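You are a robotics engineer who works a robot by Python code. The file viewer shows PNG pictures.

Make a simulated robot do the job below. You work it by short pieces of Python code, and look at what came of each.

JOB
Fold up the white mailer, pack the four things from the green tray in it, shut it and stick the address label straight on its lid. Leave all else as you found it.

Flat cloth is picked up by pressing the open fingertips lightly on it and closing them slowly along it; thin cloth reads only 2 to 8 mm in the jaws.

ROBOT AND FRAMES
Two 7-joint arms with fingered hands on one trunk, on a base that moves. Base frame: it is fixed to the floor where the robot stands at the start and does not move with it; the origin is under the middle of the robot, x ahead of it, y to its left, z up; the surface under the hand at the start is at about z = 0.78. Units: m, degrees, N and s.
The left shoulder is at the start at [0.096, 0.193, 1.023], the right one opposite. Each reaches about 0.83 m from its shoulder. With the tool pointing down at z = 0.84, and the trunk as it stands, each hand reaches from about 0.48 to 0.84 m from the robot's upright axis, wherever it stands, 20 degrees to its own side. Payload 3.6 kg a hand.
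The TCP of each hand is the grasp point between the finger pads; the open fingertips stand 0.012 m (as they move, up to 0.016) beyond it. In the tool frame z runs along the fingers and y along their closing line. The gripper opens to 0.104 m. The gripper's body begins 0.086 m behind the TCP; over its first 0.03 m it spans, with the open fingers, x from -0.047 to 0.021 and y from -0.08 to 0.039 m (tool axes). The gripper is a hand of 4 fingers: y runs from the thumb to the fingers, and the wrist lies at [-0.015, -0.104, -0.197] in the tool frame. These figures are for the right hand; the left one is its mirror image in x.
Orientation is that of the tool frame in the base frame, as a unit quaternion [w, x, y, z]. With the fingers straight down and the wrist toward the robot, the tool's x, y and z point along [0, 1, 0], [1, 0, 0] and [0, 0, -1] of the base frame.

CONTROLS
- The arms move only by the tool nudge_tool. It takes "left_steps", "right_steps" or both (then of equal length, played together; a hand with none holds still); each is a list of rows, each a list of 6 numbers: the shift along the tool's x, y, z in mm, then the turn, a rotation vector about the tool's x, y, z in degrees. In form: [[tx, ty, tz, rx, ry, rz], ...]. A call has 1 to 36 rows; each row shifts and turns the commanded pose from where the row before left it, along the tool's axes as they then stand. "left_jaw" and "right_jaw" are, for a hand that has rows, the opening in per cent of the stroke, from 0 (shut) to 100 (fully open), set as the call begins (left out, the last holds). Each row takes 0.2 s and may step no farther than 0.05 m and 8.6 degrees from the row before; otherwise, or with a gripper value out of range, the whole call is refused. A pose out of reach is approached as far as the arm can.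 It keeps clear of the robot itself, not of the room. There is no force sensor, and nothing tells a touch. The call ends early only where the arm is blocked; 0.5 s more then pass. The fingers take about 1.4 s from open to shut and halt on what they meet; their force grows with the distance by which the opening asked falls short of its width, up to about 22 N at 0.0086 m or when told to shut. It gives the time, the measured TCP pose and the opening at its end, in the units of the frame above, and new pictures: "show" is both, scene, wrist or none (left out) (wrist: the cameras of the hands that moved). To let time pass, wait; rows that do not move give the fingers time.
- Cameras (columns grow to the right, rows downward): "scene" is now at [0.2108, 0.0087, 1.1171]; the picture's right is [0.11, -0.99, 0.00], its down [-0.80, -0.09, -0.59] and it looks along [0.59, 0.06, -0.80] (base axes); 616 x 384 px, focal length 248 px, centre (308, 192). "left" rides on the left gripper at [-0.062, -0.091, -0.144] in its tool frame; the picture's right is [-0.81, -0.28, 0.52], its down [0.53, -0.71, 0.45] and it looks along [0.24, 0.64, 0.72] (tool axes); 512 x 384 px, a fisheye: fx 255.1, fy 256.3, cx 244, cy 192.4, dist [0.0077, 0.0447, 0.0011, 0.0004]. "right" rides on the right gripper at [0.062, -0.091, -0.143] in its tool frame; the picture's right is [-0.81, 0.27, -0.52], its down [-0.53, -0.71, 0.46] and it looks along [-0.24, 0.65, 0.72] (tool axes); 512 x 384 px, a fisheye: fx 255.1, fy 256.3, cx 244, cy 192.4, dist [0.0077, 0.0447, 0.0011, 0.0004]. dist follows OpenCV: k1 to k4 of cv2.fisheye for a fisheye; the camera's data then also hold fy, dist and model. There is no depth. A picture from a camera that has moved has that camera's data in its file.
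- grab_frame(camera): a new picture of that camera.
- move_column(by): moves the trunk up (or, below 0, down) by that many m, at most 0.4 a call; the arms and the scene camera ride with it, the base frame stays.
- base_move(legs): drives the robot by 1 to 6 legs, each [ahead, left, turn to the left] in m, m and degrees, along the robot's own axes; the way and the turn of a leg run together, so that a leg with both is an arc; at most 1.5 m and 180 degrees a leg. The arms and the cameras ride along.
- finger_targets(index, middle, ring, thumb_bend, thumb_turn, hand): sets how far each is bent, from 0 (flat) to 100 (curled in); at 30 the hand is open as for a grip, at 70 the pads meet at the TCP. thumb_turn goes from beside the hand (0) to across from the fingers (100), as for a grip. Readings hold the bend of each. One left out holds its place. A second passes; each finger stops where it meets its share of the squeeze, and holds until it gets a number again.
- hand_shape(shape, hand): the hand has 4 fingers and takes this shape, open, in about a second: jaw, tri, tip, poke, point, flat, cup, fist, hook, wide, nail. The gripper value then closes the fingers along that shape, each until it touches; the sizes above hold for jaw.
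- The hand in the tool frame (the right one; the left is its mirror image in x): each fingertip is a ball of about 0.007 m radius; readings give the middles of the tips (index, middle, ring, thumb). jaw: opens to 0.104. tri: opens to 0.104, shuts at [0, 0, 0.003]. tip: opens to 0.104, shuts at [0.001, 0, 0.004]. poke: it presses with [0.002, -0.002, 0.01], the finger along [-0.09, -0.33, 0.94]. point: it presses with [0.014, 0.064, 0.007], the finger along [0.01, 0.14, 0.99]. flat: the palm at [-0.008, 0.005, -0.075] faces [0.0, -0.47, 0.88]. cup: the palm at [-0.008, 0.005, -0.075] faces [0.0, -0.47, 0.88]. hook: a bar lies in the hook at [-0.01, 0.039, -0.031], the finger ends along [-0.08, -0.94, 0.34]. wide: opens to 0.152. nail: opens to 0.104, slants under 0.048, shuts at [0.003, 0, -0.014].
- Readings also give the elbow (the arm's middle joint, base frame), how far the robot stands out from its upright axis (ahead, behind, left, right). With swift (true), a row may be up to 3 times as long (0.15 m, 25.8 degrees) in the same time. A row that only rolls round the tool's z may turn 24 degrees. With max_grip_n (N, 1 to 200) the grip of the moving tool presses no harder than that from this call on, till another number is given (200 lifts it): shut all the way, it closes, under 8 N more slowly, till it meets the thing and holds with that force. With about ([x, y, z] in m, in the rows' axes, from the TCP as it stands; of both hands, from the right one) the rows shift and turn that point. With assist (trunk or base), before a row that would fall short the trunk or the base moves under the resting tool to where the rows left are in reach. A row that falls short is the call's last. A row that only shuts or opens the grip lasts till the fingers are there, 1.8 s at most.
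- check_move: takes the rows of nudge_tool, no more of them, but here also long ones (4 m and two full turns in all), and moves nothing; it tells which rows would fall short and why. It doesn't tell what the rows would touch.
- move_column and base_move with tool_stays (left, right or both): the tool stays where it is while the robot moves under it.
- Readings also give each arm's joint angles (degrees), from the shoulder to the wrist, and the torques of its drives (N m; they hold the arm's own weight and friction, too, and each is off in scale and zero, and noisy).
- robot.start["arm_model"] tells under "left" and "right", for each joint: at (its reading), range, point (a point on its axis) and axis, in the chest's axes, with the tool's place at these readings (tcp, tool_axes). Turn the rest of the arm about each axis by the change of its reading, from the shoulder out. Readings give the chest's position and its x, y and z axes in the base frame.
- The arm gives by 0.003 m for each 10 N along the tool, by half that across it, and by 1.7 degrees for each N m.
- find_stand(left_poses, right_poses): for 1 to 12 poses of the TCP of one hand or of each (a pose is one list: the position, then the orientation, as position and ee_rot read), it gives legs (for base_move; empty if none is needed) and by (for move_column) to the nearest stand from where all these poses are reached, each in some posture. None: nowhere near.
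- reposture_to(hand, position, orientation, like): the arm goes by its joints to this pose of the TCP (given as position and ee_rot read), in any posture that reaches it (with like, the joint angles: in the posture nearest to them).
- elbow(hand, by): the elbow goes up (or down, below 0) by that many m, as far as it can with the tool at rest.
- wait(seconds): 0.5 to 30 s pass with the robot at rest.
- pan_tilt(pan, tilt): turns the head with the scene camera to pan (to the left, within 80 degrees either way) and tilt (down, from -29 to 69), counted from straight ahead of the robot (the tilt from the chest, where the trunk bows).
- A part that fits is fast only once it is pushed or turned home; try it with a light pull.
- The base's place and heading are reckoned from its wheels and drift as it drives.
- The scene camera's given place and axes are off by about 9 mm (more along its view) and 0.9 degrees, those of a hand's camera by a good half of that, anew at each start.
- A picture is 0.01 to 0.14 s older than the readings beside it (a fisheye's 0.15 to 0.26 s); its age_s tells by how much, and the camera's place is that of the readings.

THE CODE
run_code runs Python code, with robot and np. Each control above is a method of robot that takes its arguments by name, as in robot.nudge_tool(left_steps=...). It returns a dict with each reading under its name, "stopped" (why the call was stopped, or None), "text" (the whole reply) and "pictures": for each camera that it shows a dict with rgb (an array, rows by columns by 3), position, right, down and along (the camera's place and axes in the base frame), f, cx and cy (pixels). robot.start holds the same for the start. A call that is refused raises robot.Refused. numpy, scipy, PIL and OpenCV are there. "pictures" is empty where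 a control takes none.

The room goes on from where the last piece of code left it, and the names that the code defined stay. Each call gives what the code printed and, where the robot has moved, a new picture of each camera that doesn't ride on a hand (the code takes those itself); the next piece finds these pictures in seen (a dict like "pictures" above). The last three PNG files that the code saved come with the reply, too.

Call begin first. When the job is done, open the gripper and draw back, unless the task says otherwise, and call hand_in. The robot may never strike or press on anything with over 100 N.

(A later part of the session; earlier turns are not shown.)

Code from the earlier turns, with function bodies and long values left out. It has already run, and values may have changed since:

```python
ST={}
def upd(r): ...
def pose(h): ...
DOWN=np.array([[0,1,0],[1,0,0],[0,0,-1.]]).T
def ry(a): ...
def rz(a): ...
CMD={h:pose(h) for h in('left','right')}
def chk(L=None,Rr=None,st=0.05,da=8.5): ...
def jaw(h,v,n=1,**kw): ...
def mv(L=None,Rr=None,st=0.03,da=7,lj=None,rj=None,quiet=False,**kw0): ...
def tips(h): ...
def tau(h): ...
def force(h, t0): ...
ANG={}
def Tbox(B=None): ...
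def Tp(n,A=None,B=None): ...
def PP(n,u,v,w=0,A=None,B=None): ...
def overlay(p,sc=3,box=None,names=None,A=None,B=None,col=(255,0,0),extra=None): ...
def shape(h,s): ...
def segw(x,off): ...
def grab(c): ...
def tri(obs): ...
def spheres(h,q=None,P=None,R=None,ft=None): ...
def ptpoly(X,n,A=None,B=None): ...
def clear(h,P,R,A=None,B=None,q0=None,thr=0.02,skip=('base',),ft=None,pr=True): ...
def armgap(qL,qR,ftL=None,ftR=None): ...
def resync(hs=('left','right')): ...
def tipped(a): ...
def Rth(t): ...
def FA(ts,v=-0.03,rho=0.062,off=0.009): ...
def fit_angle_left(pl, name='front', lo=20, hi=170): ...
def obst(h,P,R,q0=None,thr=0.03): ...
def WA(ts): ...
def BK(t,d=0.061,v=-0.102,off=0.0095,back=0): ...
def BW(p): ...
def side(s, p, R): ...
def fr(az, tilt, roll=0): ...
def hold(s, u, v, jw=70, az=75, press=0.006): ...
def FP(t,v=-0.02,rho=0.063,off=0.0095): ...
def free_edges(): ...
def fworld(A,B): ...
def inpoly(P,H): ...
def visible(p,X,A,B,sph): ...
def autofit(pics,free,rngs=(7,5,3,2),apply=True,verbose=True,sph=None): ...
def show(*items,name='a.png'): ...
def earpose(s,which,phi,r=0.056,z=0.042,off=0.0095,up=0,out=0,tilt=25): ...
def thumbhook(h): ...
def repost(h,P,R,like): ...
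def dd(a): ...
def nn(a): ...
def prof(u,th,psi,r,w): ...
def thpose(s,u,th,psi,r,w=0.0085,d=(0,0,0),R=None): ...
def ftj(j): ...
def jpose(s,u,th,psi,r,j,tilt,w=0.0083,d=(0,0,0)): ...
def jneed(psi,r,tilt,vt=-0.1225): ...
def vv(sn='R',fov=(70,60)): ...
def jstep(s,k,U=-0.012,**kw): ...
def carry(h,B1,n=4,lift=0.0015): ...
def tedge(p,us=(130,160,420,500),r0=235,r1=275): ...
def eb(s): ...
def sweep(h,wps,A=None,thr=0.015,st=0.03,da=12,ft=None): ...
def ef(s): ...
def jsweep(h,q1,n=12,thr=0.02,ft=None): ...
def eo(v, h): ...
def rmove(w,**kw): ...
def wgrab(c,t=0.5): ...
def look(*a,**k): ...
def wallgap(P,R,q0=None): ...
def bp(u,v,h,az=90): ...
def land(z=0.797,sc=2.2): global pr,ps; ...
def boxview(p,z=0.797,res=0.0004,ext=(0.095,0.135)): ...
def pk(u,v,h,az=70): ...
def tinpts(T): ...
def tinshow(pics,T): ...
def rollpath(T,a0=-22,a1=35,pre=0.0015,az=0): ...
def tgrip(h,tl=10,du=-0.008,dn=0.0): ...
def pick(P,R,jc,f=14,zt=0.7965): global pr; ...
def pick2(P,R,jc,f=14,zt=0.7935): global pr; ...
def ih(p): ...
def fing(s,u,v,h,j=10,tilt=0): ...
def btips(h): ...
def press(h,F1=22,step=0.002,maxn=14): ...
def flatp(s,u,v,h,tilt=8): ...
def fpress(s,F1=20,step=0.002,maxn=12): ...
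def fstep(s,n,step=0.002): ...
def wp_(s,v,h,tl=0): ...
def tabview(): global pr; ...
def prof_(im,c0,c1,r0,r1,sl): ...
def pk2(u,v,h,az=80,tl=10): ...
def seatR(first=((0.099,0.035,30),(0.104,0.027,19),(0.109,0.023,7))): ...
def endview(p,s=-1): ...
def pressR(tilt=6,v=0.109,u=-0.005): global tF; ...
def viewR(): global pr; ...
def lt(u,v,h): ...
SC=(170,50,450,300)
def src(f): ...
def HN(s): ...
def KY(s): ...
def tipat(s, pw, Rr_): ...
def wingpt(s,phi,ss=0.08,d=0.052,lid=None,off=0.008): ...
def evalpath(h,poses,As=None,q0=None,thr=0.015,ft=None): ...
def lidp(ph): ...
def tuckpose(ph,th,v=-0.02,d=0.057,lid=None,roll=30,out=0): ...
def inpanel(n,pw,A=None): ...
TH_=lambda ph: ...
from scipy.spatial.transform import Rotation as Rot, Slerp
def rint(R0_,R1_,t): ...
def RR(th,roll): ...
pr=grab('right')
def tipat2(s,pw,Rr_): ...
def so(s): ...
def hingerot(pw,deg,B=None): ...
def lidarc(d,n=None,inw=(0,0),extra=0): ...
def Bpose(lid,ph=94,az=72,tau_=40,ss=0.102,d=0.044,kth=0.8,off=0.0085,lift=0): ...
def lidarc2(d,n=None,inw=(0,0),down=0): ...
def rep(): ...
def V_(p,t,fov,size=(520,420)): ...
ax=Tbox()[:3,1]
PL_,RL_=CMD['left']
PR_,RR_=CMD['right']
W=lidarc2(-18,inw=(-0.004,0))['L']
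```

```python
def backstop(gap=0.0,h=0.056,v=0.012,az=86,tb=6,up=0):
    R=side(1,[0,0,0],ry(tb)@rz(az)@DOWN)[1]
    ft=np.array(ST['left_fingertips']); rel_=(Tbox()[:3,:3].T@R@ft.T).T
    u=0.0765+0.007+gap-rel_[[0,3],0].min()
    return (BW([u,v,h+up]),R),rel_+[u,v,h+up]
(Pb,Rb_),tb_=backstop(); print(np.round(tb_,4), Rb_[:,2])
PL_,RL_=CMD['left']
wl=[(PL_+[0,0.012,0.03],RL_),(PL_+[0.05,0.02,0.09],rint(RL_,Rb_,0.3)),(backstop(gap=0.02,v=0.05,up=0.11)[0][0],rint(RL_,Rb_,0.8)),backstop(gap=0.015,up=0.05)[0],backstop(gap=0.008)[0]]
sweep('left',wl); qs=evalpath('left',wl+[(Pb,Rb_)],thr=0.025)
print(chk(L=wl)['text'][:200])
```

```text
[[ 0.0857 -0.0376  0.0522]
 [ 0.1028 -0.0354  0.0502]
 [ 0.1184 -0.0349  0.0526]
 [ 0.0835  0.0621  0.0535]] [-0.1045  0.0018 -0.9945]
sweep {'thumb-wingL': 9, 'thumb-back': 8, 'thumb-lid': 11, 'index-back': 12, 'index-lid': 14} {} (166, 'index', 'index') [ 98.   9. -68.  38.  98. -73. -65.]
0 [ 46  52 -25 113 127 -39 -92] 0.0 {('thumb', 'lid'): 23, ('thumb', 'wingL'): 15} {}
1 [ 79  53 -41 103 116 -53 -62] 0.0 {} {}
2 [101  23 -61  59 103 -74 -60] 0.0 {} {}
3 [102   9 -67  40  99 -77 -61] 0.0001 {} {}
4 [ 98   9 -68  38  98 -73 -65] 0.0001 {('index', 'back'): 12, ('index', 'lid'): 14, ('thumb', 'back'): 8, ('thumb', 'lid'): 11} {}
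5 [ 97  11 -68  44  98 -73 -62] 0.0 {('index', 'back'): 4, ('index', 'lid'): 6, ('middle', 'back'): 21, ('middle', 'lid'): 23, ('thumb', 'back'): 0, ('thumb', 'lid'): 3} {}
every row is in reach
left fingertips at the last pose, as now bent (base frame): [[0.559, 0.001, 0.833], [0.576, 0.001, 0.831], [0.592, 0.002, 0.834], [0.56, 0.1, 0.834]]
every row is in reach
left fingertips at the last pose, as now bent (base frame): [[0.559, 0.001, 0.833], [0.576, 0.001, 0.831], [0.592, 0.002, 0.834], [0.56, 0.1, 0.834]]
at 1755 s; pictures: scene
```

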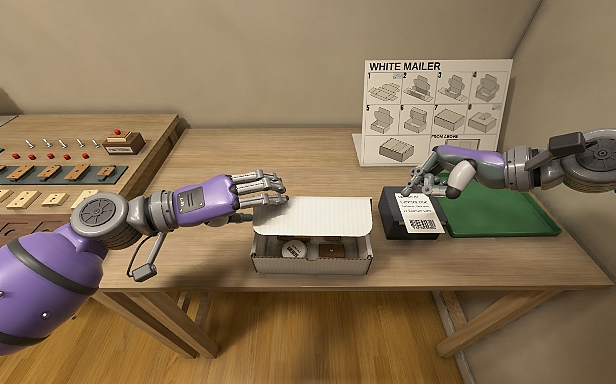

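```python
wl=[(PL_+[0,0.015,0.03],RL_),(PL_+[0.05,0.025,0.09],rint(RL_,Rb_,0.3)),(backstop(gap=0.02,v=0.05,up=0.11)[0][0],rint(RL_,Rb_,0.8)),backstop(gap=0.015,up=0.05,az=87.3)[0],backstop(gap=0.008,az=87.3)[0]]
mv(L=wl,st=0.02)
def Tpose(lid,ph,j=49,dt=0.043,v=0.0,off=0.008,offl=0.008,ft=None):
    ft=ftj(j) if ft is None else np.array(ft)
    A=dict(ANG,lid=lid,tuck=ph,wingL=89,wingR=89)
    T=Tp('lid',A=A); pt=PP('tuck',0.295+dt,v,-off,A=A); tl=(np.linalg.inv(T)@np.r_[pt,1])[:3]
    dv=ft[0]-ft[3]; D=np.hypot(dv[1],dv[2])
    dw=-offl-tl[2]; ds=-np.sqrt(D*D-dw*dw)
    vec=Tbox()[:3,:3].T@T[:3,:3]@np.array([ds,0,dw])
    th=np.degrees(np.arctan2(vec[2],vec[0])+np.arctan2(dv[2],dv[1]))
    R=Tbox()[:3,:3]@ry(-th)@DOWN
    return (pt-R@ft[3],R),A,th,tl[0]+ds-0.15
pp=[Tpose(l,ph) for l,ph in [(39,69),(55,69),(55,86),(55,104),(66,104)]]
print([(round(p[2],1),round(p[3],3)) for p in pp])
qs=evalpath('right',[p[0] for p in pp],[p[1] for p in pp],ft=ftj(49))
print([armgap(ST['left_joint angles'],q,ftR=ftj(49)) for q in qs])
ANG['lid']=39
look(['x','y','yaw','lid','wingR','tuck'],'right',rngs=(14,10,7,5,3,2))
```

```text
left P [0.5602 0.0501 0.8361] err mm [-1.3  1.7 -1.4] rot [-0.2 -0.2 -0.1] w 0.0841 q [97.5, 8.8, -66.4, 38.7, 97.9, -74.3, -66.0]
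[(np.float64(-5.8), np.float64(0.12)), (np.float64(10.2), np.float64(0.12)), (np.float64(16.6), np.float64(0.113)), (np.float64(18.4), np.float64(0.101)), (np.float64(29.4), np.float64(0.101))]
0 [108  26 -79 116  53 -98  84] 0.0 {('index', 'lid'): 0, ('middle', 'lid'): 0, ('ring', 'lid'): 4, ('thumb', 'tuck'): -1} {}
1 [ 104   27  -90  130   29 -102   97] 0.0 {('index', 'lid'): 0, ('middle', 'lid'): 0, ('ring', 'lid'): 4, ('thumb', 'tuck'): -1} {}
2 [ 103   26  -95  131   20 -103   99] 0.0 {('index', 'lid'): 0, ('middle', 'lid'): 0, ('ring', 'lid'): 3, ('thumb', 'tuck'): -1} {}
3 [ 103   27  -97  129   16 -101  100] 0.0 {('index', 'lid'): 0, ('middle', 'lid'): 0, ('ring', 'lid'): 3, ('thumb', 'tuck'): -1} {}
4 [  99   24 -107  130   -3 -106  105] 0.0 {('index', 'lid'): 0, ('middle', 'lid'): 0, ('ring', 'lid'): 3, ('thumb', 'front'): 10, ('thumb', 'tuck'): -1} {}
[(65, 'fore', 'palm'), (73, 'upper', 'cam'), (77, 'upper', 'cam'), (78, 'upper', 'cam'), (93, 'palm', 'middle')]
{'x': 0.4666, 'y': 0.0373, 'yaw': -1.4, 'lid': 40.2, 'wingR': 85.8, 'tuck': 68.0} n 270 med 0.28 inl 0.82 {'lid': 0, 'wingR': 27, 'tuck': 106}
at 1760 s; pictures: scene, a.png
```

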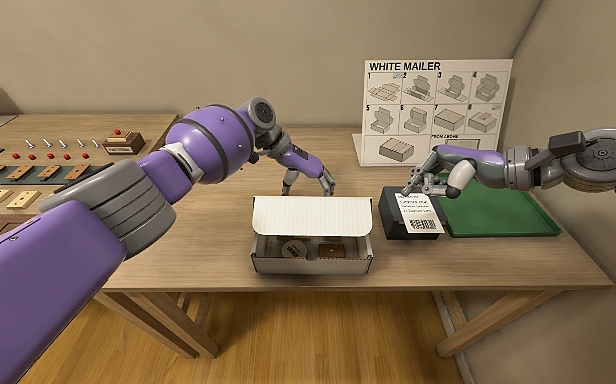

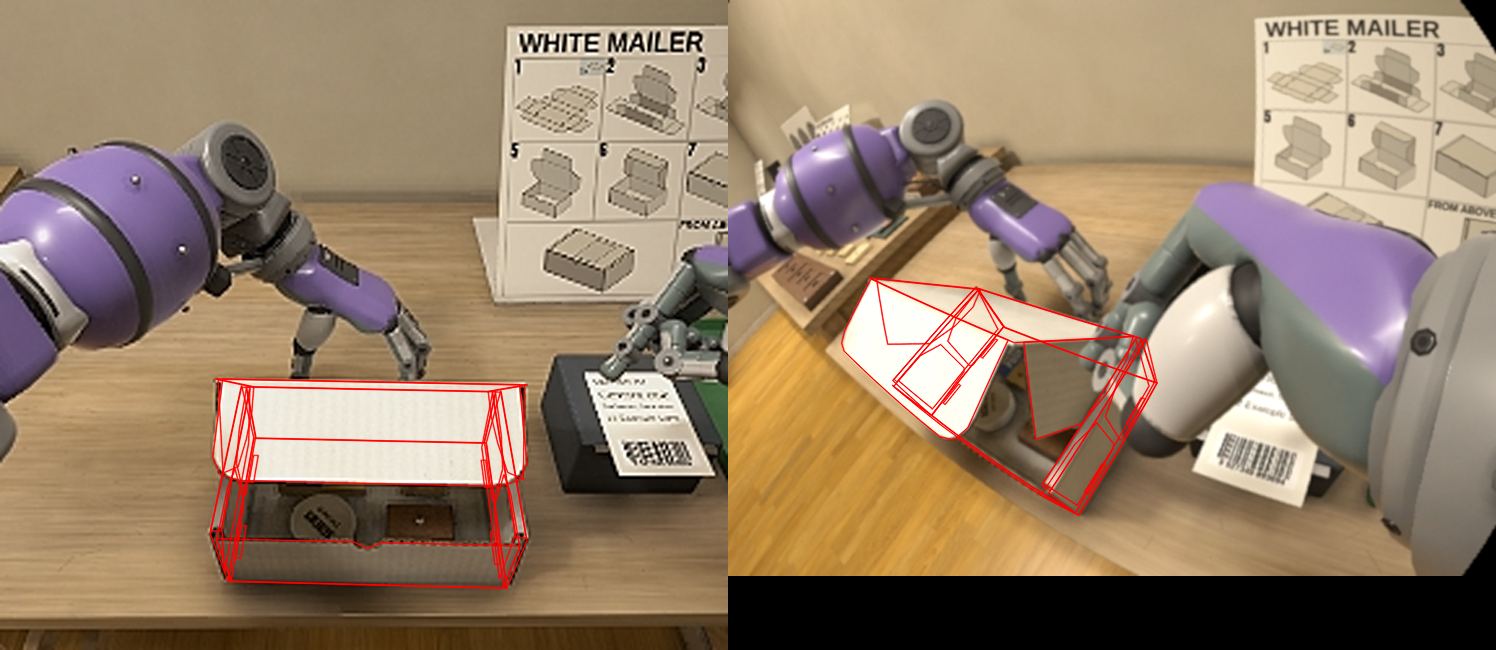

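```python
def Tpose(lid,ph,dt=0.043,v=-0.012,off=0.008,offl=0.008,ft=None,az=20,back=0):
    ft=np.array(FT if ft is None else ft)
    A=dict(ANG,lid=lid,tuck=ph,wingL=89,wingR=89)
    T=Tp('lid',A=A); pt=PP('tuck',0.295+dt,v,-off,A=A); tl=(np.linalg.inv(T)@np.r_[pt,1])[:3]
    R0_=rz(az)@DOWN; dv=R0_@(ft[0]-ft[3]); D=np.hypot(dv[0],dv[2])
    dw=-offl-tl[2]; ds=-np.sqrt(D*D-dw*dw)
    vec=Tbox()[:3,:3].T@T[:3,:3]@np.array([ds,0,dw])
    th=np.degrees(np.arctan2(vec[2],vec[0])-np.arctan2(dv[2],dv[0]))
    R=Tbox()[:3,:3]@ry(-th)@R0_
    return (pt-R@ft[3]-back*R[:,2],R),A,th,tl[0]+ds-0.15
mv(L=[backstop(gap=0.001,az=87.3)[0]],st=0.004,quiet=True); print(btips('left'))
P,R=CMD['right']
rmove([(P+[0.0,-0.02,0.04],R)])
shape('right','jaw'); jaw('right',56,max_grip_n=200)
FT=np.array(ST['right_fingertips']); print(FT)
pp=[Tpose(l,ph) for l,ph in [(39,68),(55,69),(55,86),(55,104),(66,104)]]
print([(round(p[2],1),round(p[3],3)) for p in pp])
pre=Tpose(40,68,back=0.02)[0]
wr=[(pre[0]+[0.0,-0.07,0.04],rint(R,pre[1],0.6)),(pre[0]+[0,0,0.025],pre[1]),pre]
sweep('right',wr)
qs=evalpath('right',wr+[p[0] for p in pp],[ANG]*3+[p[1] for p in pp])
print([armgap(ST['left_joint angles'],q) for q in qs])
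```

```text
[[ 0.0856 -0.0362  0.0519]
 [ 0.1025 -0.0344  0.0497]
 [ 0.1182 -0.0341  0.0524]
 [ 0.0849  0.0635  0.0528]]
right P [ 0.4474 -0.1474  1.0134] err mm [-1.1 -1.2 -2.4] rot [ 0.1 -0.1 -0.3] w 0.0001 q [81.5, 75.3, -54.0, 107.0, 121.1, -44.9, 15.4]
right extent y -0.509
[[ 0.0063  0.038   0.0046]
 [-0.0106  0.0373  0.0038]
 [-0.0273  0.0375 -0.0003]
 [ 0.0002 -0.0361  0.0031]]
[(np.float64(-7.1), np.float64(0.118)), (np.float64(9.4), np.float64(0.118)), (np.float64(15.4), np.float64(0.111)), (np.float64(17.1), np.float64(0.099)), (np.float64(28.1), np.float64(0.099))]
sweep {} {} (59, 'cam', 'index') [110.  32. -77. 117.  60. -85.  64.]
0 [103  54 -65 121  75 -69  56] 0.0001 {} {}
1 [112  32 -75 116  63 -87  64] 0.0002 {} {}
2 [110  32 -77 117  60 -85  64] 0.0 {} {}
3 [108  32 -78 116  59 -84  64] 0.0 {('index', 'lid'): 0, ('middle', 'lid'): 4, ('ring', 'lid'): 11, ('thumb', 'tuck'): -1} {}
4 [102  34 -87 132  31 -87  76] 0.0 {('index', 'lid'): 0, ('middle', 'lid'): 4, ('ring', 'lid'): 11, ('thumb', 'tuck'): -1} {}
5 [101  34 -90 133  21 -87  78] 0.0 {('index', 'lid'): 0, ('middle', 'lid'): 4, ('ring', 'lid'): 12, ('thumb', 'tuck'): -1} {}
6 [100  34 -92 131  17 -85  78] 0.0 {('index', 'lid'): 0, ('middle', 'lid'): 4, ('ring', 'lid'): 12, ('thumb', 'tuck'): -1} {}
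7 [  94   33 -100  133   -5  -89   82] 0.0002 {('index', 'lid'): 0, ('middle', 'lid'): 4, ('ring', 'lid'): 12, ('thumb', 'front'): 7, ('thumb', 'tuck'): -1} {}
[(110, 'palm', 'index'), (59, 'fore', 'index'), (59, 'cam', 'index'), (58, 'cam', 'index'), (75, 'cam', 'index'), (75, 'palm', 'ring'), (64, 'palm', 'ring'), (76, 'palm', 'ring')]
at 1764 s; pictures: scene
```

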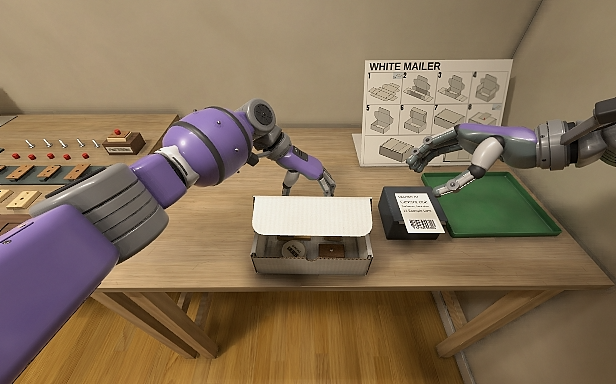

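```python
rmove(wr,st=0.02)
w=[Tpose(41,68,back=0.008)[0]]+[Tpose(l,ph)[0] for l,ph in [(41,70),(44,75),(48,79),(52,83),(55,86)]]
rmove(w,st=0.006,da=4)
ANG['lid']=54;ANG['tuck']=83
look(['x','y','yaw','lid','tuck'],'right',rngs=(14,10,7,5,3,2))
def rep2(): print('thumb',np.round(inpanel('tuck',tips('right')[3])-[0.295,0,0],4),'idx',np.round(inpanel('lid',tips('right')[0])-[0.15,0,0],4),'tuck tip',np.round((np.linalg.inv(Tbox())@np.r_[PP('tuck',0.365,0,0),1])[:3],4),'stop',np.round(btips('left')[[0,3],0],4))
rep2()
```

```text
right P [0.4388 0.0371 0.9769] err mm [ 0.6 -1.1 -1.9] rot [-0.2 -0.  -0.2] w 0.0578 q [110.4, 32.3, -77.9, 117.3, 60.1, -84.9, 64.9]
right extent y -0.351
right P [0.4186 0.0382 0.9183] err mm [-0.7 -0.5 -2.3] rot [ 0.4  0.2 -0.2] w 0.0535 q [101.5, 34.1, -91.7, 132.8, 20.8, -86.7, 79.6]
right extent y -0.354
{'x': 0.4673, 'y': 0.0385, 'yaw': -0.5, 'lid': 57.1, 'tuck': 82.2} n 139 med 0.42 inl 0.84 {'lid': 0, 'tuck': 62}
thumb [ 0.0406 -0.0121 -0.0064] idx [ 0.1126  0.0158 -0.007 ] tuck tip [-0.0941 -0.      0.0979] stop [0.0842 0.0851]
at 1773 s; pictures: scene, a.png
```

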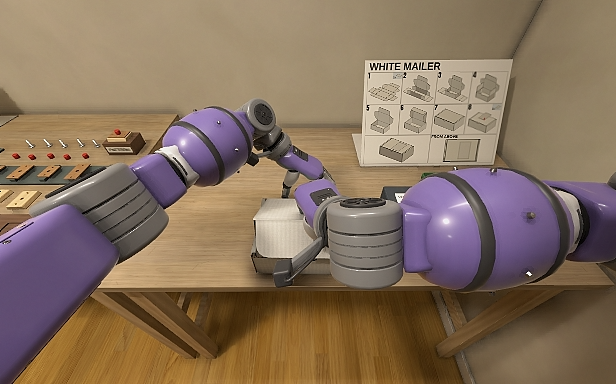

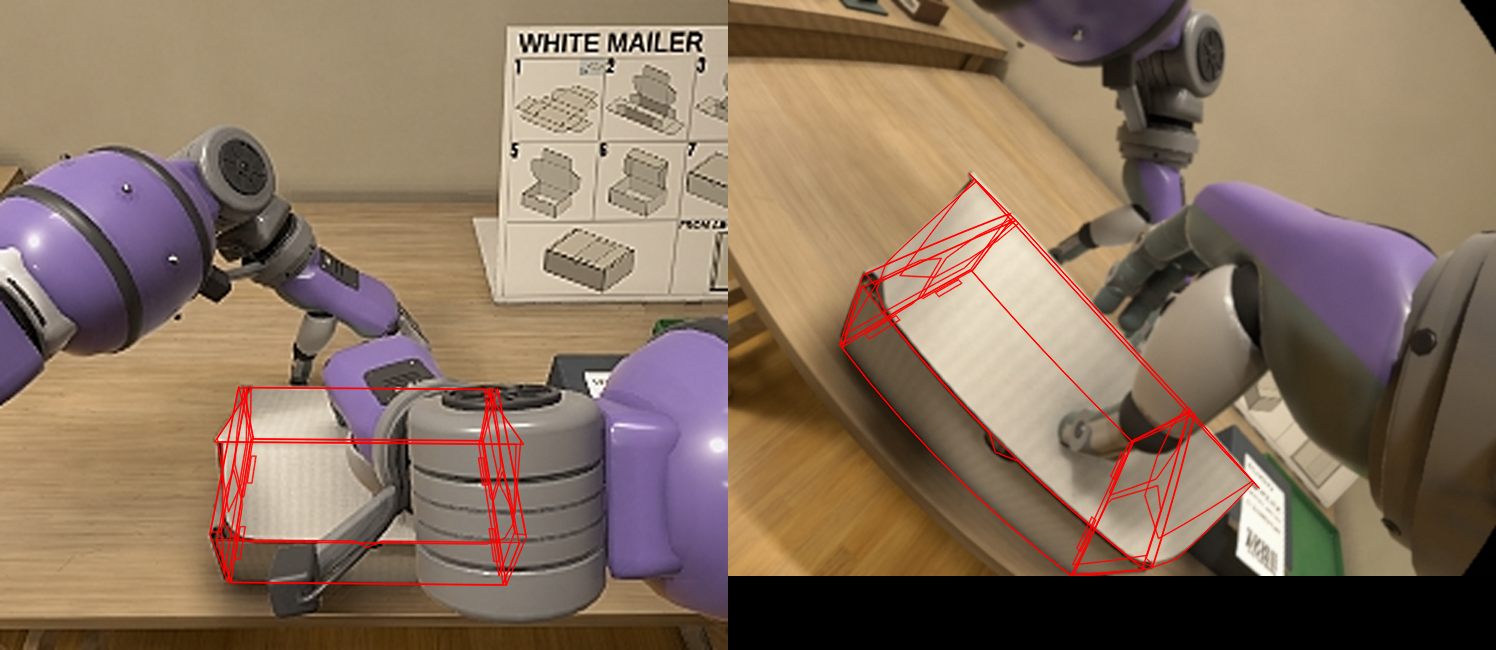

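```python
print(ST['right_fingertips'])
FT=np.array(ST['right_fingertips'])
w=[Tpose(l,ph)[0] for l,ph in [(54.5,90),(54,95),(54,100),(54,104),(54,107)]]
rmove(w,st=0.005,da=4)
ANG['lid']=56;ANG['tuck']=102
look(['x','y','yaw','lid','tuck','front'],'right',rngs=(14,10,7,5,3,2))
rep2(); print(ST['right_fingertips'])
```

```text
[[0.0058, 0.0342, 0.0044], [-0.0112, 0.033, 0.0041], [-0.0264, 0.0293, 0.0009], [0.0, -0.0354, 0.0034]]
right P [0.431  0.0371 0.9133] err mm [-0.4 -1.8 -2.6] rot [-0.2  0.1 -0.3] w 0.0586 q [100.1, 34.3, -93.9, 131.9, 13.3, -85.3, 78.9]
right extent y -0.356
{'x': 0.4694, 'y': 0.037, 'yaw': -1.2, 'lid': 56.3, 'tuck': 99.0, 'front': 108.6} n 122 med 0.5 inl 0.82 {'lid': 0, 'tuck': 62, 'front': 4}
thumb [ 0.0418 -0.0132 -0.0053] idx [ 0.1028  0.0179 -0.0101] tuck tip [-0.0765  0.      0.0892] stop [0.082  0.0817]
[[0.0064, 0.0361, 0.0037], [-0.0099, 0.0362, 0.0035], [-0.0273, 0.0359, 0.0018], [0.0004, -0.037, 0.0028]]
at 1777 s; pictures: scene, a.png
```

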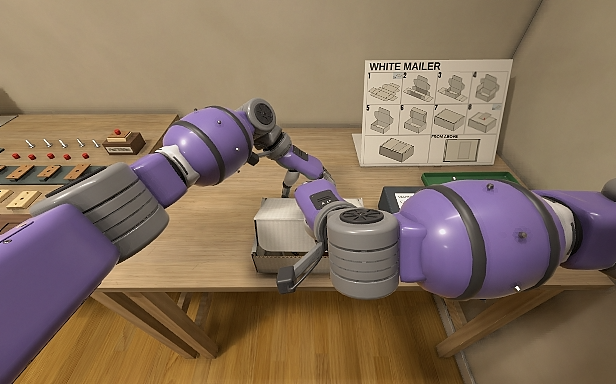

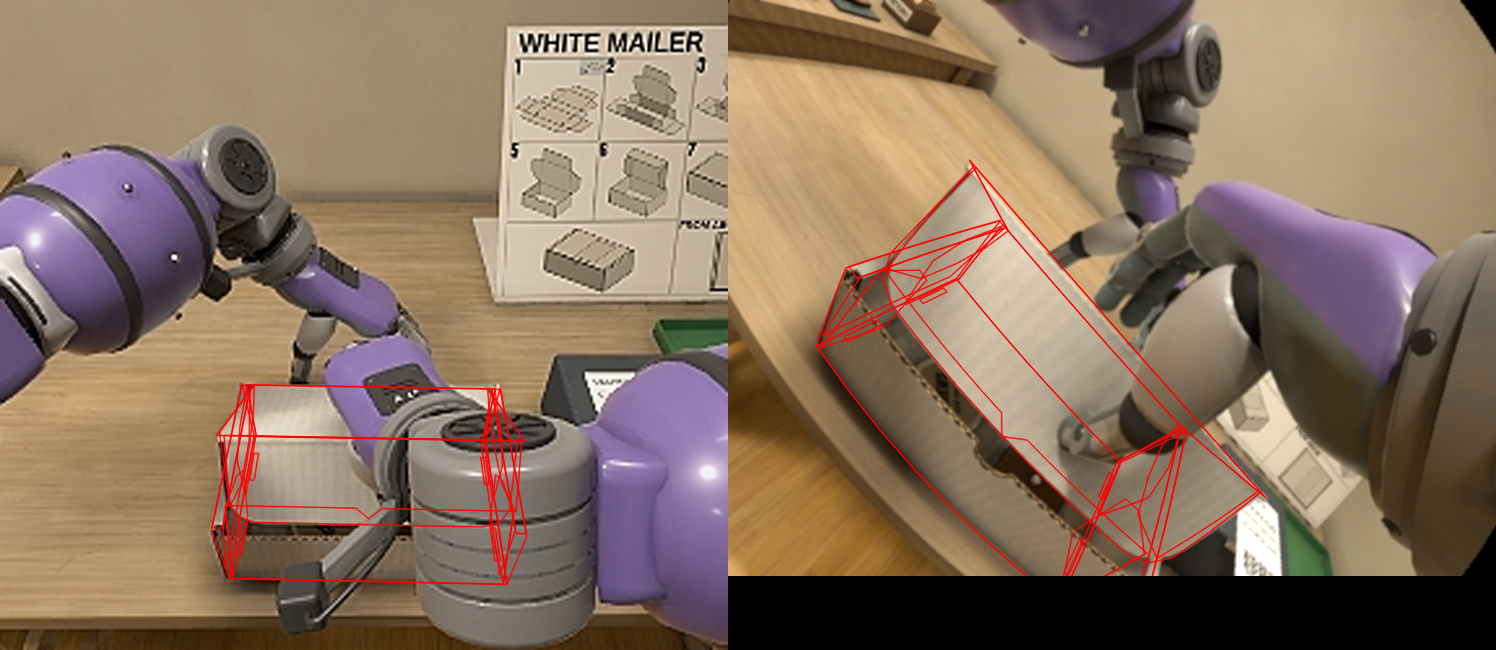

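```python
ANG['front']=86.7
def rarc(d,du=0,n=None):
    n=n or max(1,int(np.ceil(abs(d)/2.0))); P,R=CMD['right']; ax=Tbox()[:3,1]; out=[]
    P=P+du*Tbox()[:3,0]
    if du: out.append((P,R))
    for i in range(n):
        a=d*(i+1)/n; out.append((hingerot(P,a),Rot.from_rotvec(-np.radians(a)*ax).as_matrix()@R))
    return out
rmove(rarc(3,du=0.004),st=0.003,da=2)
ANG['lid']=58.5;ANG['tuck']=103
look(['x','y','yaw','lid','tuck'],'right',rngs=(7,5,3,2))
rep2()
show(V_(pr,[-0.075,0.085,0.08],22,(600,480)),V_(pr,[-0.075,-0.085,0.08],26,(600,480)),name='c.png')
```

```text
right P [0.4326 0.0381 0.9081] err mm [ 0.2 -0.8 -2.1] rot [-0.1  0.2 -0.1] w 0.0575 q [99.1, 34.3, -96.1, 131.9, 8.0, -85.3, 80.0]
right extent y -0.358
{'x': 0.4712, 'y': 0.0383, 'yaw': -1.1, 'lid': 58.8, 'tuck': 104.0} n 177 med 0.47 inl 0.76 {'lid': 0, 'tuck': 58}
thumb [ 0.0405 -0.0138 -0.0059] idx [ 0.1011  0.0177 -0.011 ] tuck tip [-0.0711 -0.      0.0808] stop [0.08   0.0799]
at 1780 s; pictures: scene, a.png, c.png
```

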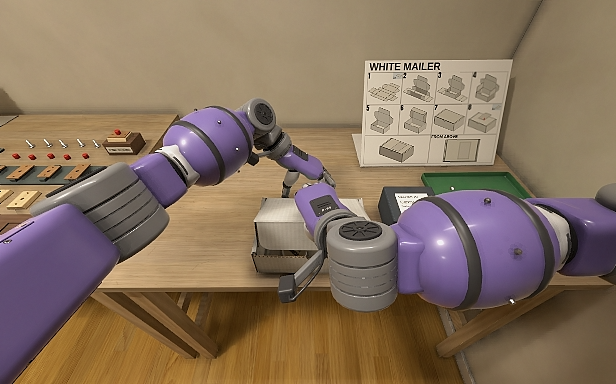

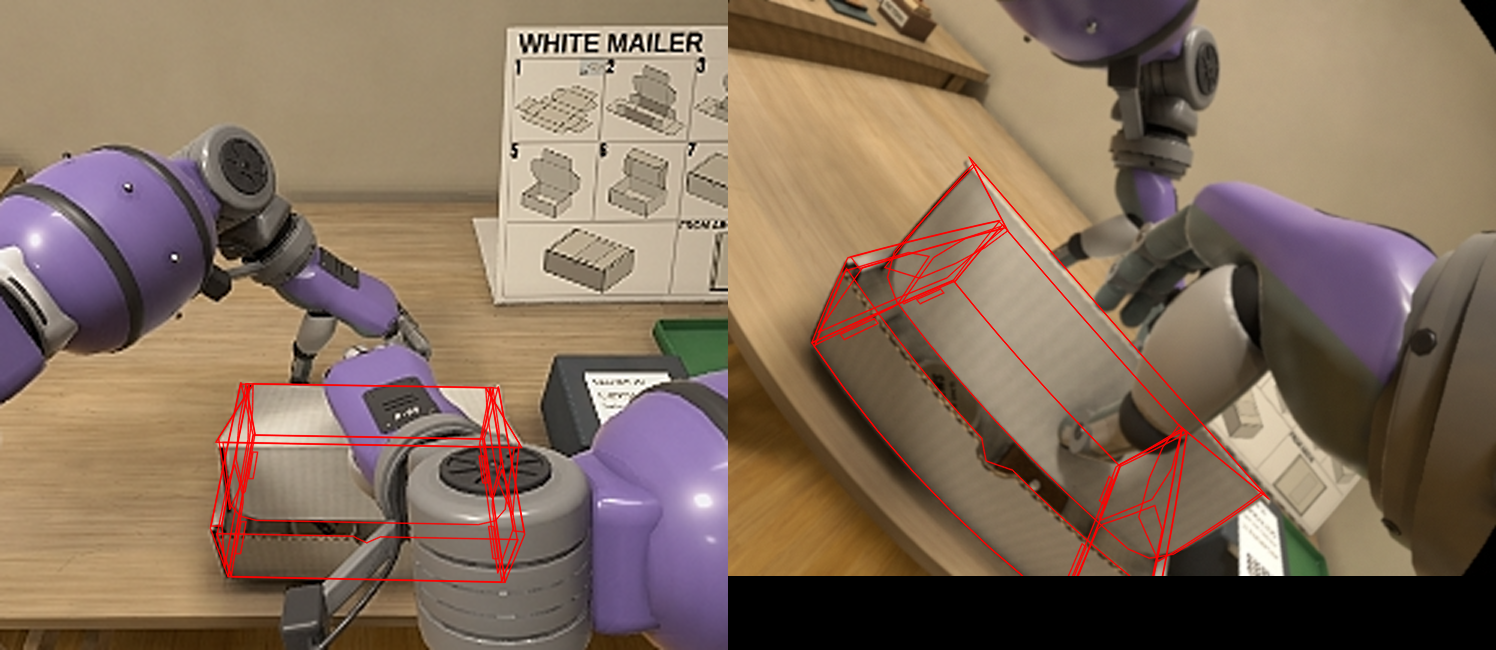

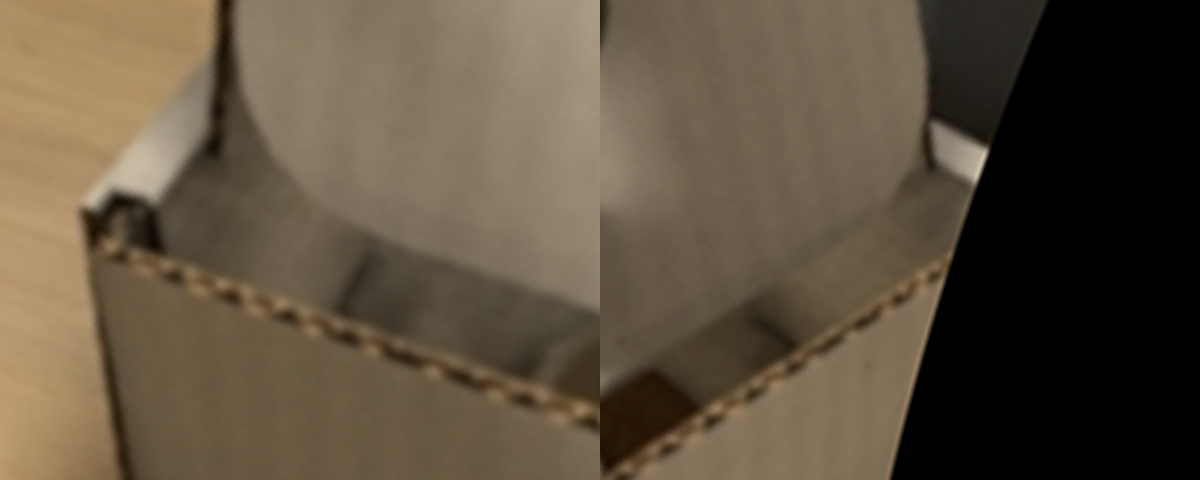

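```python
rmove(rarc(8),st=0.004,da=2.5)
ANG['lid']+=8
look(['x','y','yaw','lid','tuck'],'right',rngs=(7,5,3,2))
rep2(); print(btips('right'))
```

```text
right P [0.4271 0.0393 0.8928] err mm [ 1.   0.3 -1.2] rot [-0.   0.1 -0.2] w 0.0606 q [94.3, 33.3, -101.3, 132.0, -8.2, -88.0, 82.2]
right extent y -0.356
{'x': 0.4705, 'y': 0.0378, 'yaw': -1.3, 'lid': 64.6, 'tuck': 103.7} n 160 med 0.51 inl 0.72 {'lid': 0, 'tuck': 40}
thumb [ 0.0454 -0.0124 -0.004 ] idx [ 0.0993  0.0189 -0.008 ] tuck tip [-0.0713  0.      0.066 ] stop [0.0801 0.0805]
[[-0.0135  0.0189  0.1232]
 [-0.0093  0.0041  0.1271]
 [-0.0052 -0.0123  0.1315]
 [-0.0707 -0.0124  0.091 ]]
at 1784 s; pictures: scene, a.png
```

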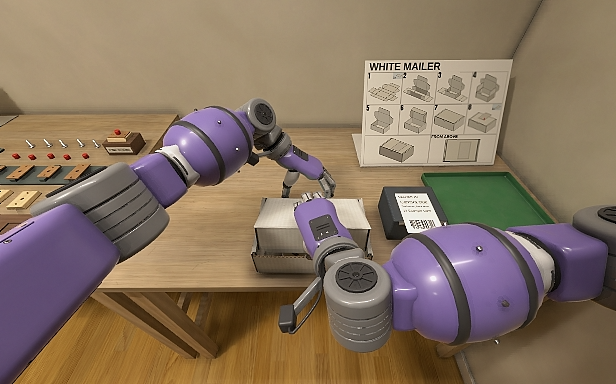

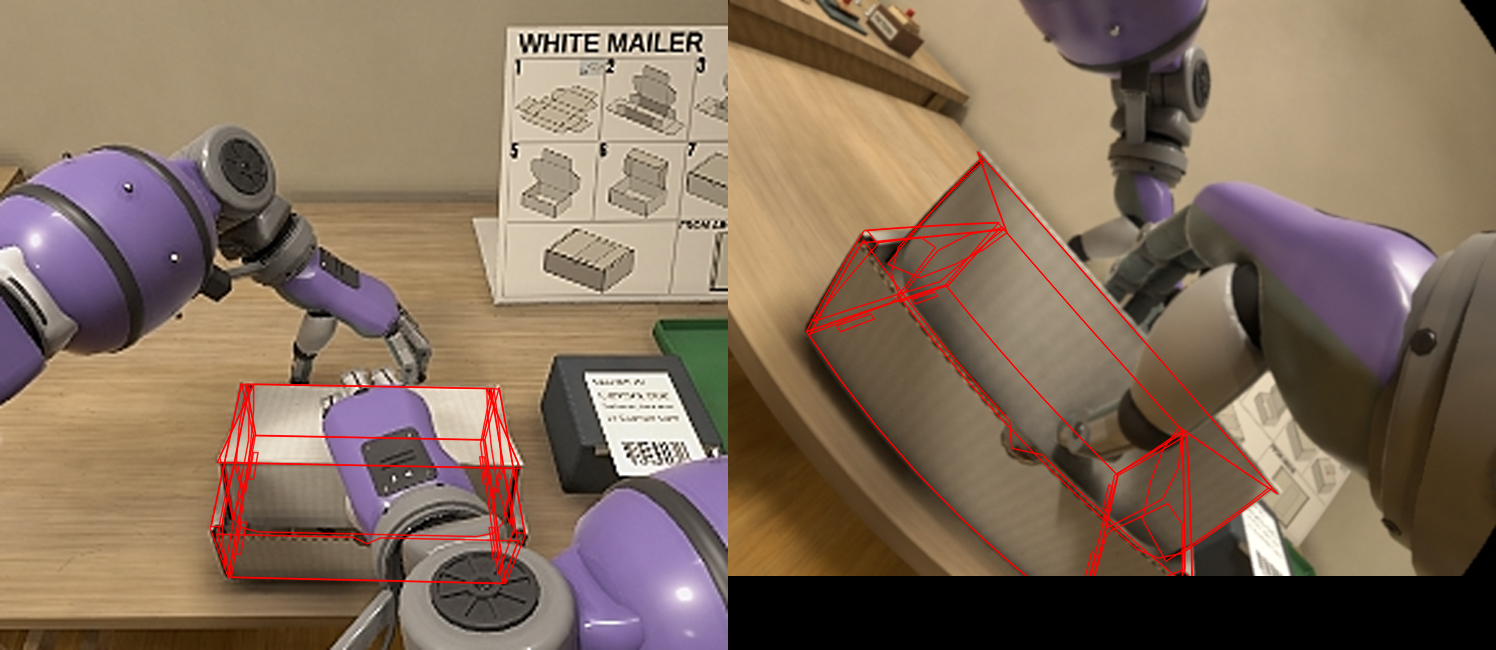

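```python
P,R=CMD['right']; pt=P+R@np.array(ST['right_fingertips'][3]); ax=Tbox()[:3,1]
w=[]
for a in (3,6,9,11):
    Q=Rot.from_rotvec(np.radians(a)*ax).as_matrix()
    w.append((pt+Q@(P-pt)-Tbox()[:3,0]*0.004*a/11,Q@R))
rmove(w,st=0.004,da=3)
print(btips('right'))
upd(robot.finger_targets(thumb_bend=32,hand='right'))
ANG['lid']=71;ANG['tuck']=96
look(['x','y','yaw','lid','tuck'],'right',rngs=(10,7,5,3,2))
rep2(); print(btips('right'),ST['right_bend'])
```

```text
right P [0.4252 0.0389 0.8883] err mm [-0.1 -0.1 -0.1] rot [ 0.5 -0.4 -0.3] w 0.0567 q [96.7, 34.3, -96.8, 130.6, 7.5, -83.6, 81.1]
right extent y -0.358
[[-0.014   0.0178  0.1137]
 [-0.0091  0.0033  0.1167]
 [-0.0042 -0.0131  0.1201]
 [-0.077  -0.0133  0.092 ]]
{'x': 0.4704, 'y': 0.0381, 'yaw': -0.7, 'lid': 61.8, 'tuck': 94.3} n 127 med 0.39 inl 0.81 {'lid': 0, 'tuck': 49}
thumb [ 0.0669 -0.0235 -0.0123] idx [0.0922 0.018  0.0066] tuck tip [-0.0825 -0.      0.0767] stop [0.0788 0.0811]
[[-0.0113  0.018   0.1113]
 [-0.0065  0.0035  0.1143]
 [-0.0018 -0.013   0.1177]
 [-0.0926 -0.0235  0.0844]] [48.0, 48.0, 48.0, 34.0, 100.0]
at 1789 s; pictures: scene, a.png
```

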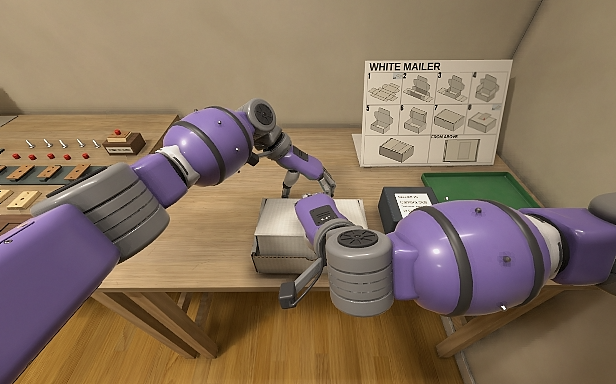

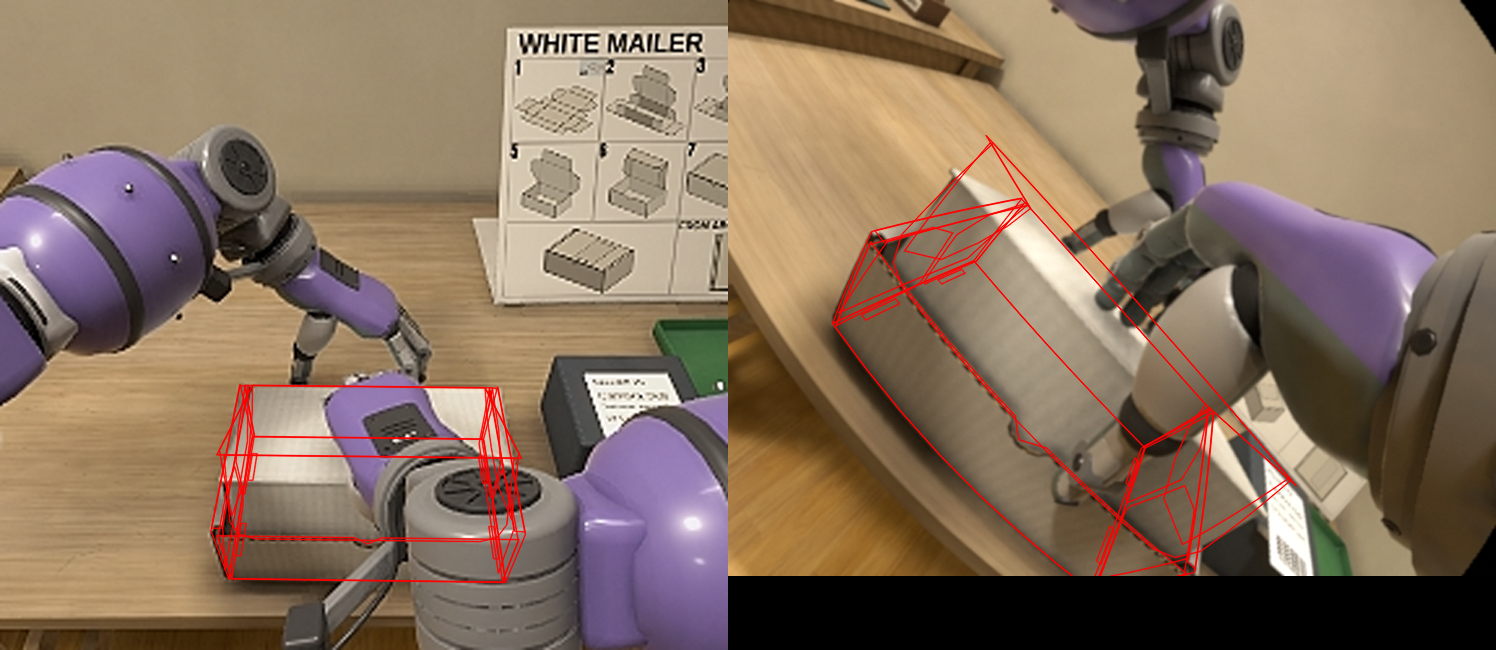

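```python
ANG['lid']=71;ANG['tuck']=96
t0=tau('right')
def idxarc(d,fwd=0):
    P,R=CMD['right']; f=R@np.array(ST['right_fingertips'][0]); n=max(1,int(abs(d)/2))
    return [(hingerot(P+f,d*(i+1)/n)-f-fwd*Tbox()[:3,0]*(i+1)/n,R) for i in range(n)]
for d in (4,4,4):
    mv(Rr=idxarc(d,fwd=0.001),st=0.004,quiet=True)
    print('F',np.round(force('right',t0)[:3],1),np.round(btips('right')[[0,1,3]],4).tolist(),np.round((pose('right')[0]-CMD['right'][0])*1000,1))
ANG['lid']=82;ANG['tuck']=90
pr=wgrab('right'); ps=grab('scene')
show(overlay(ps,sc=2.3,box=SC,names=['lid','front','sideL','sideR']),overlay(pr,sc=1.5,names=['lid','front']),name='c.png')
```

```text
F [2.2 0.5 1.8] [[-0.0136, 0.02, 0.1086], [-0.0092, 0.004, 0.1104], [-0.0952, -0.0228, 0.0799]] [ 3.1  0.6 -0.3]
F [2.2 0.1 1.3] [[-0.0169, 0.0189, 0.1005], [-0.0116, 0.0023, 0.1029], [-0.0996, -0.0238, 0.0722]] [ 1.8 -0.3 -1.8]
F [2.5 0.2 0.9] [[-0.0196, 0.0189, 0.094], [-0.0143, 0.0023, 0.0964], [-0.1023, -0.0238, 0.0657]] [ 1.8 -0.4 -1.8]
at 1791 s; pictures: scene, c.png
```

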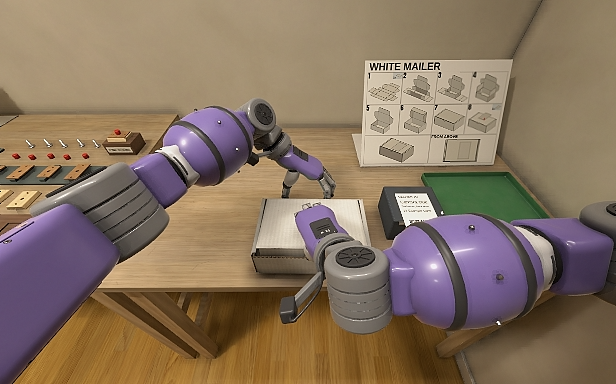

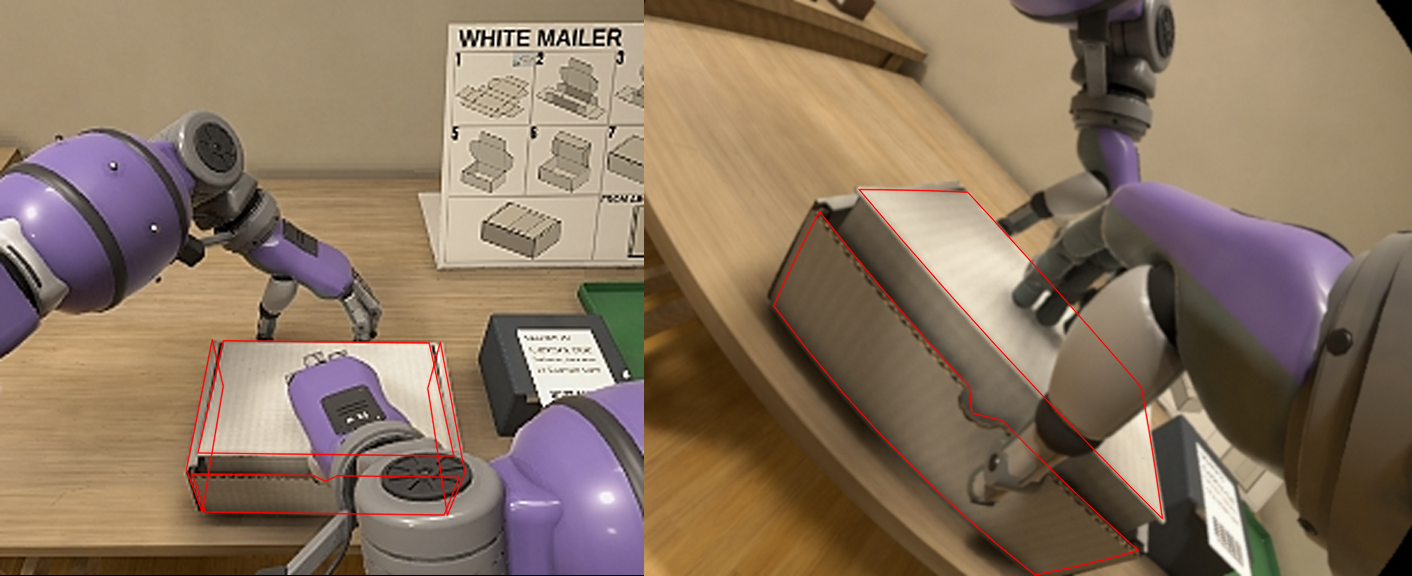

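```python
for d in (3,2,1.5,1.2):
    mv(Rr=idxarc(d),st=0.004,quiet=True)
    F=force('right',t0)[:3]
    print('F',np.round(F,1),np.round(btips('right')[[0,1,3]],4).tolist(),np.round((pose('right')[0]-CMD['right'][0])*1000,1))
    if F[2]>7: break
ANG['lid']=89.5;ANG['tuck']=88
pr=wgrab('right'); ps=grab('scene')
show(overlay(ps,sc=2.3,box=SC,names=[]),overlay(pr,sc=1.5,names=[]),name='c.png')
```

```text
F [ 1.6 -0.1  1.4] [[-0.0218, 0.0182, 0.0877], [-0.0166, 0.0016, 0.0901], [-0.1046, -0.0246, 0.0596]] [ 0.4 -1.1 -3. ]
F [1.1 0.1 1. ] [[-0.0222, 0.0188, 0.0843], [-0.0161, 0.0021, 0.0865], [-0.1041, -0.0241, 0.0558]] [ 1.4 -0.6 -3.3]
F [1.1 0.  1.3] [[-0.022, 0.0199, 0.0832], [-0.0159, 0.0032, 0.0854], [-0.1039, -0.023, 0.0547]] [ 1.9  0.5 -1.9]
F [ 1.2 -0.   1.5] [[-0.0219, 0.0182, 0.0809], [-0.0158, 0.0015, 0.0831], [-0.1038, -0.0247, 0.0524]] [ 2.2 -1.2 -2.1]
at 1794 s; pictures: scene, c.png
```

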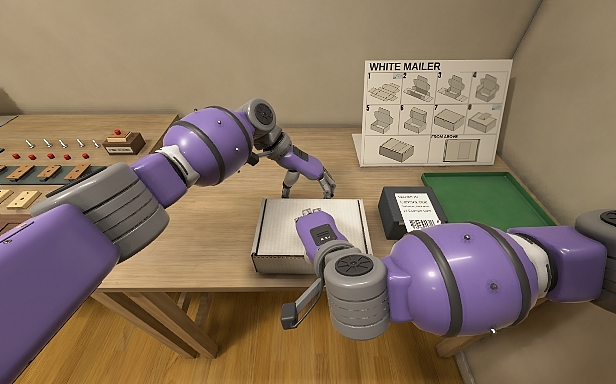

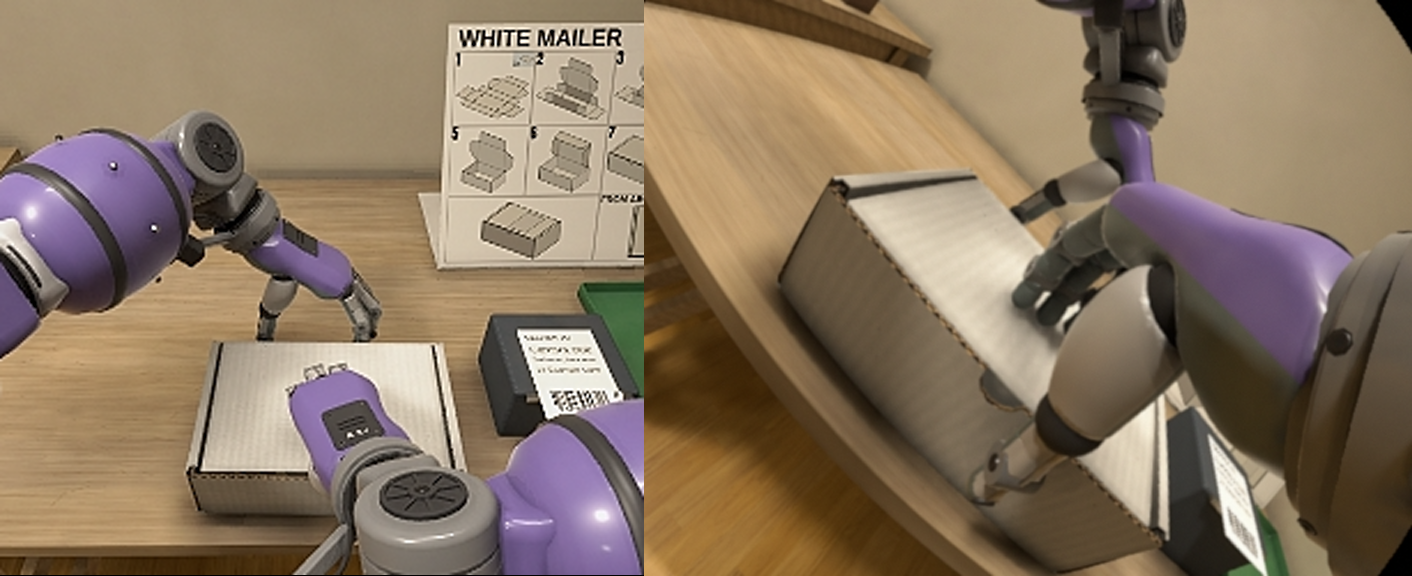

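```python
upd(robot.wait(seconds=5))
P,R=CMD['left']
wl=[(P+[0.012,0,0.004],R),(P+[0.012,0.01,0.08],R),(np.array([0.50,0.22,0.98]),Tbox()[:3,:3]@rz(-60)@DOWN)]
mv(L=wl[:1],st=0.006,quiet=True)
P,R=CMD['right']
wr=[(P+[-0.002,0,0.015],R),(P+[0.005,-0.01,0.075],R),(np.array([0.46,-0.13,0.98]),rz(25)@DOWN)]
mv(Rr=wr[:1],st=0.004,quiet=True)
sweep('left',wl[1:]); sweep('right',wr[1:])
if 'every' in chk(L=wl[1:])['text']: mv(L=wl[1:])
rmove(wr[1:])
shape('right','jaw')
ANG.update(lid=89,tuck=88,wingL=89,wingR=89)
look(['x','y','yaw','lid','front'],'right')
```

```text
sweep {'index-back': 12, 'index-lid': 12, 'thumb-back': 12, 'thumb-lid': 12} {} (90, 'index', 'ring') [ 98.  54. -60.  98.  93. -70. -22.]
sweep {} {} (84, 'fore', 'index') [116.  64. -86. 121.  69. -62.  37.]
every row is in reach
left fingertips at the last pose, as now bent (base frame): [[0.519, 0.175, 0.976], [0.533, 0.184, 0.976], [0.547, 0.192, 0.98], [0.475, 0.265, 0.977]]
left P [0.4995 0.2222 0.9788] err mm [-0.5  2.2 -1.2] rot [-0.1 -0.  -0. ] w 0.084 q [97.5, 54.1, -59.8, 97.9, 93.0, -69.8, -21.9]
right P [ 0.4596 -0.1298  0.9774] err mm [-0.4  0.2 -2.6] rot [0.4 0.  0.1] w 0.0784 q [113.4, 64.0, -84.3, 120.8, 68.4, -61.1, 36.7]
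right extent y -0.478
{'x': 0.4666, 'y': 0.0374, 'yaw': -0.4, 'lid': 89.3, 'front': 91.3} n 326 med 0.31 inl 0.83 {'lid': 0, 'front': 106}
at 1810 s; pictures: scene, a.png
```

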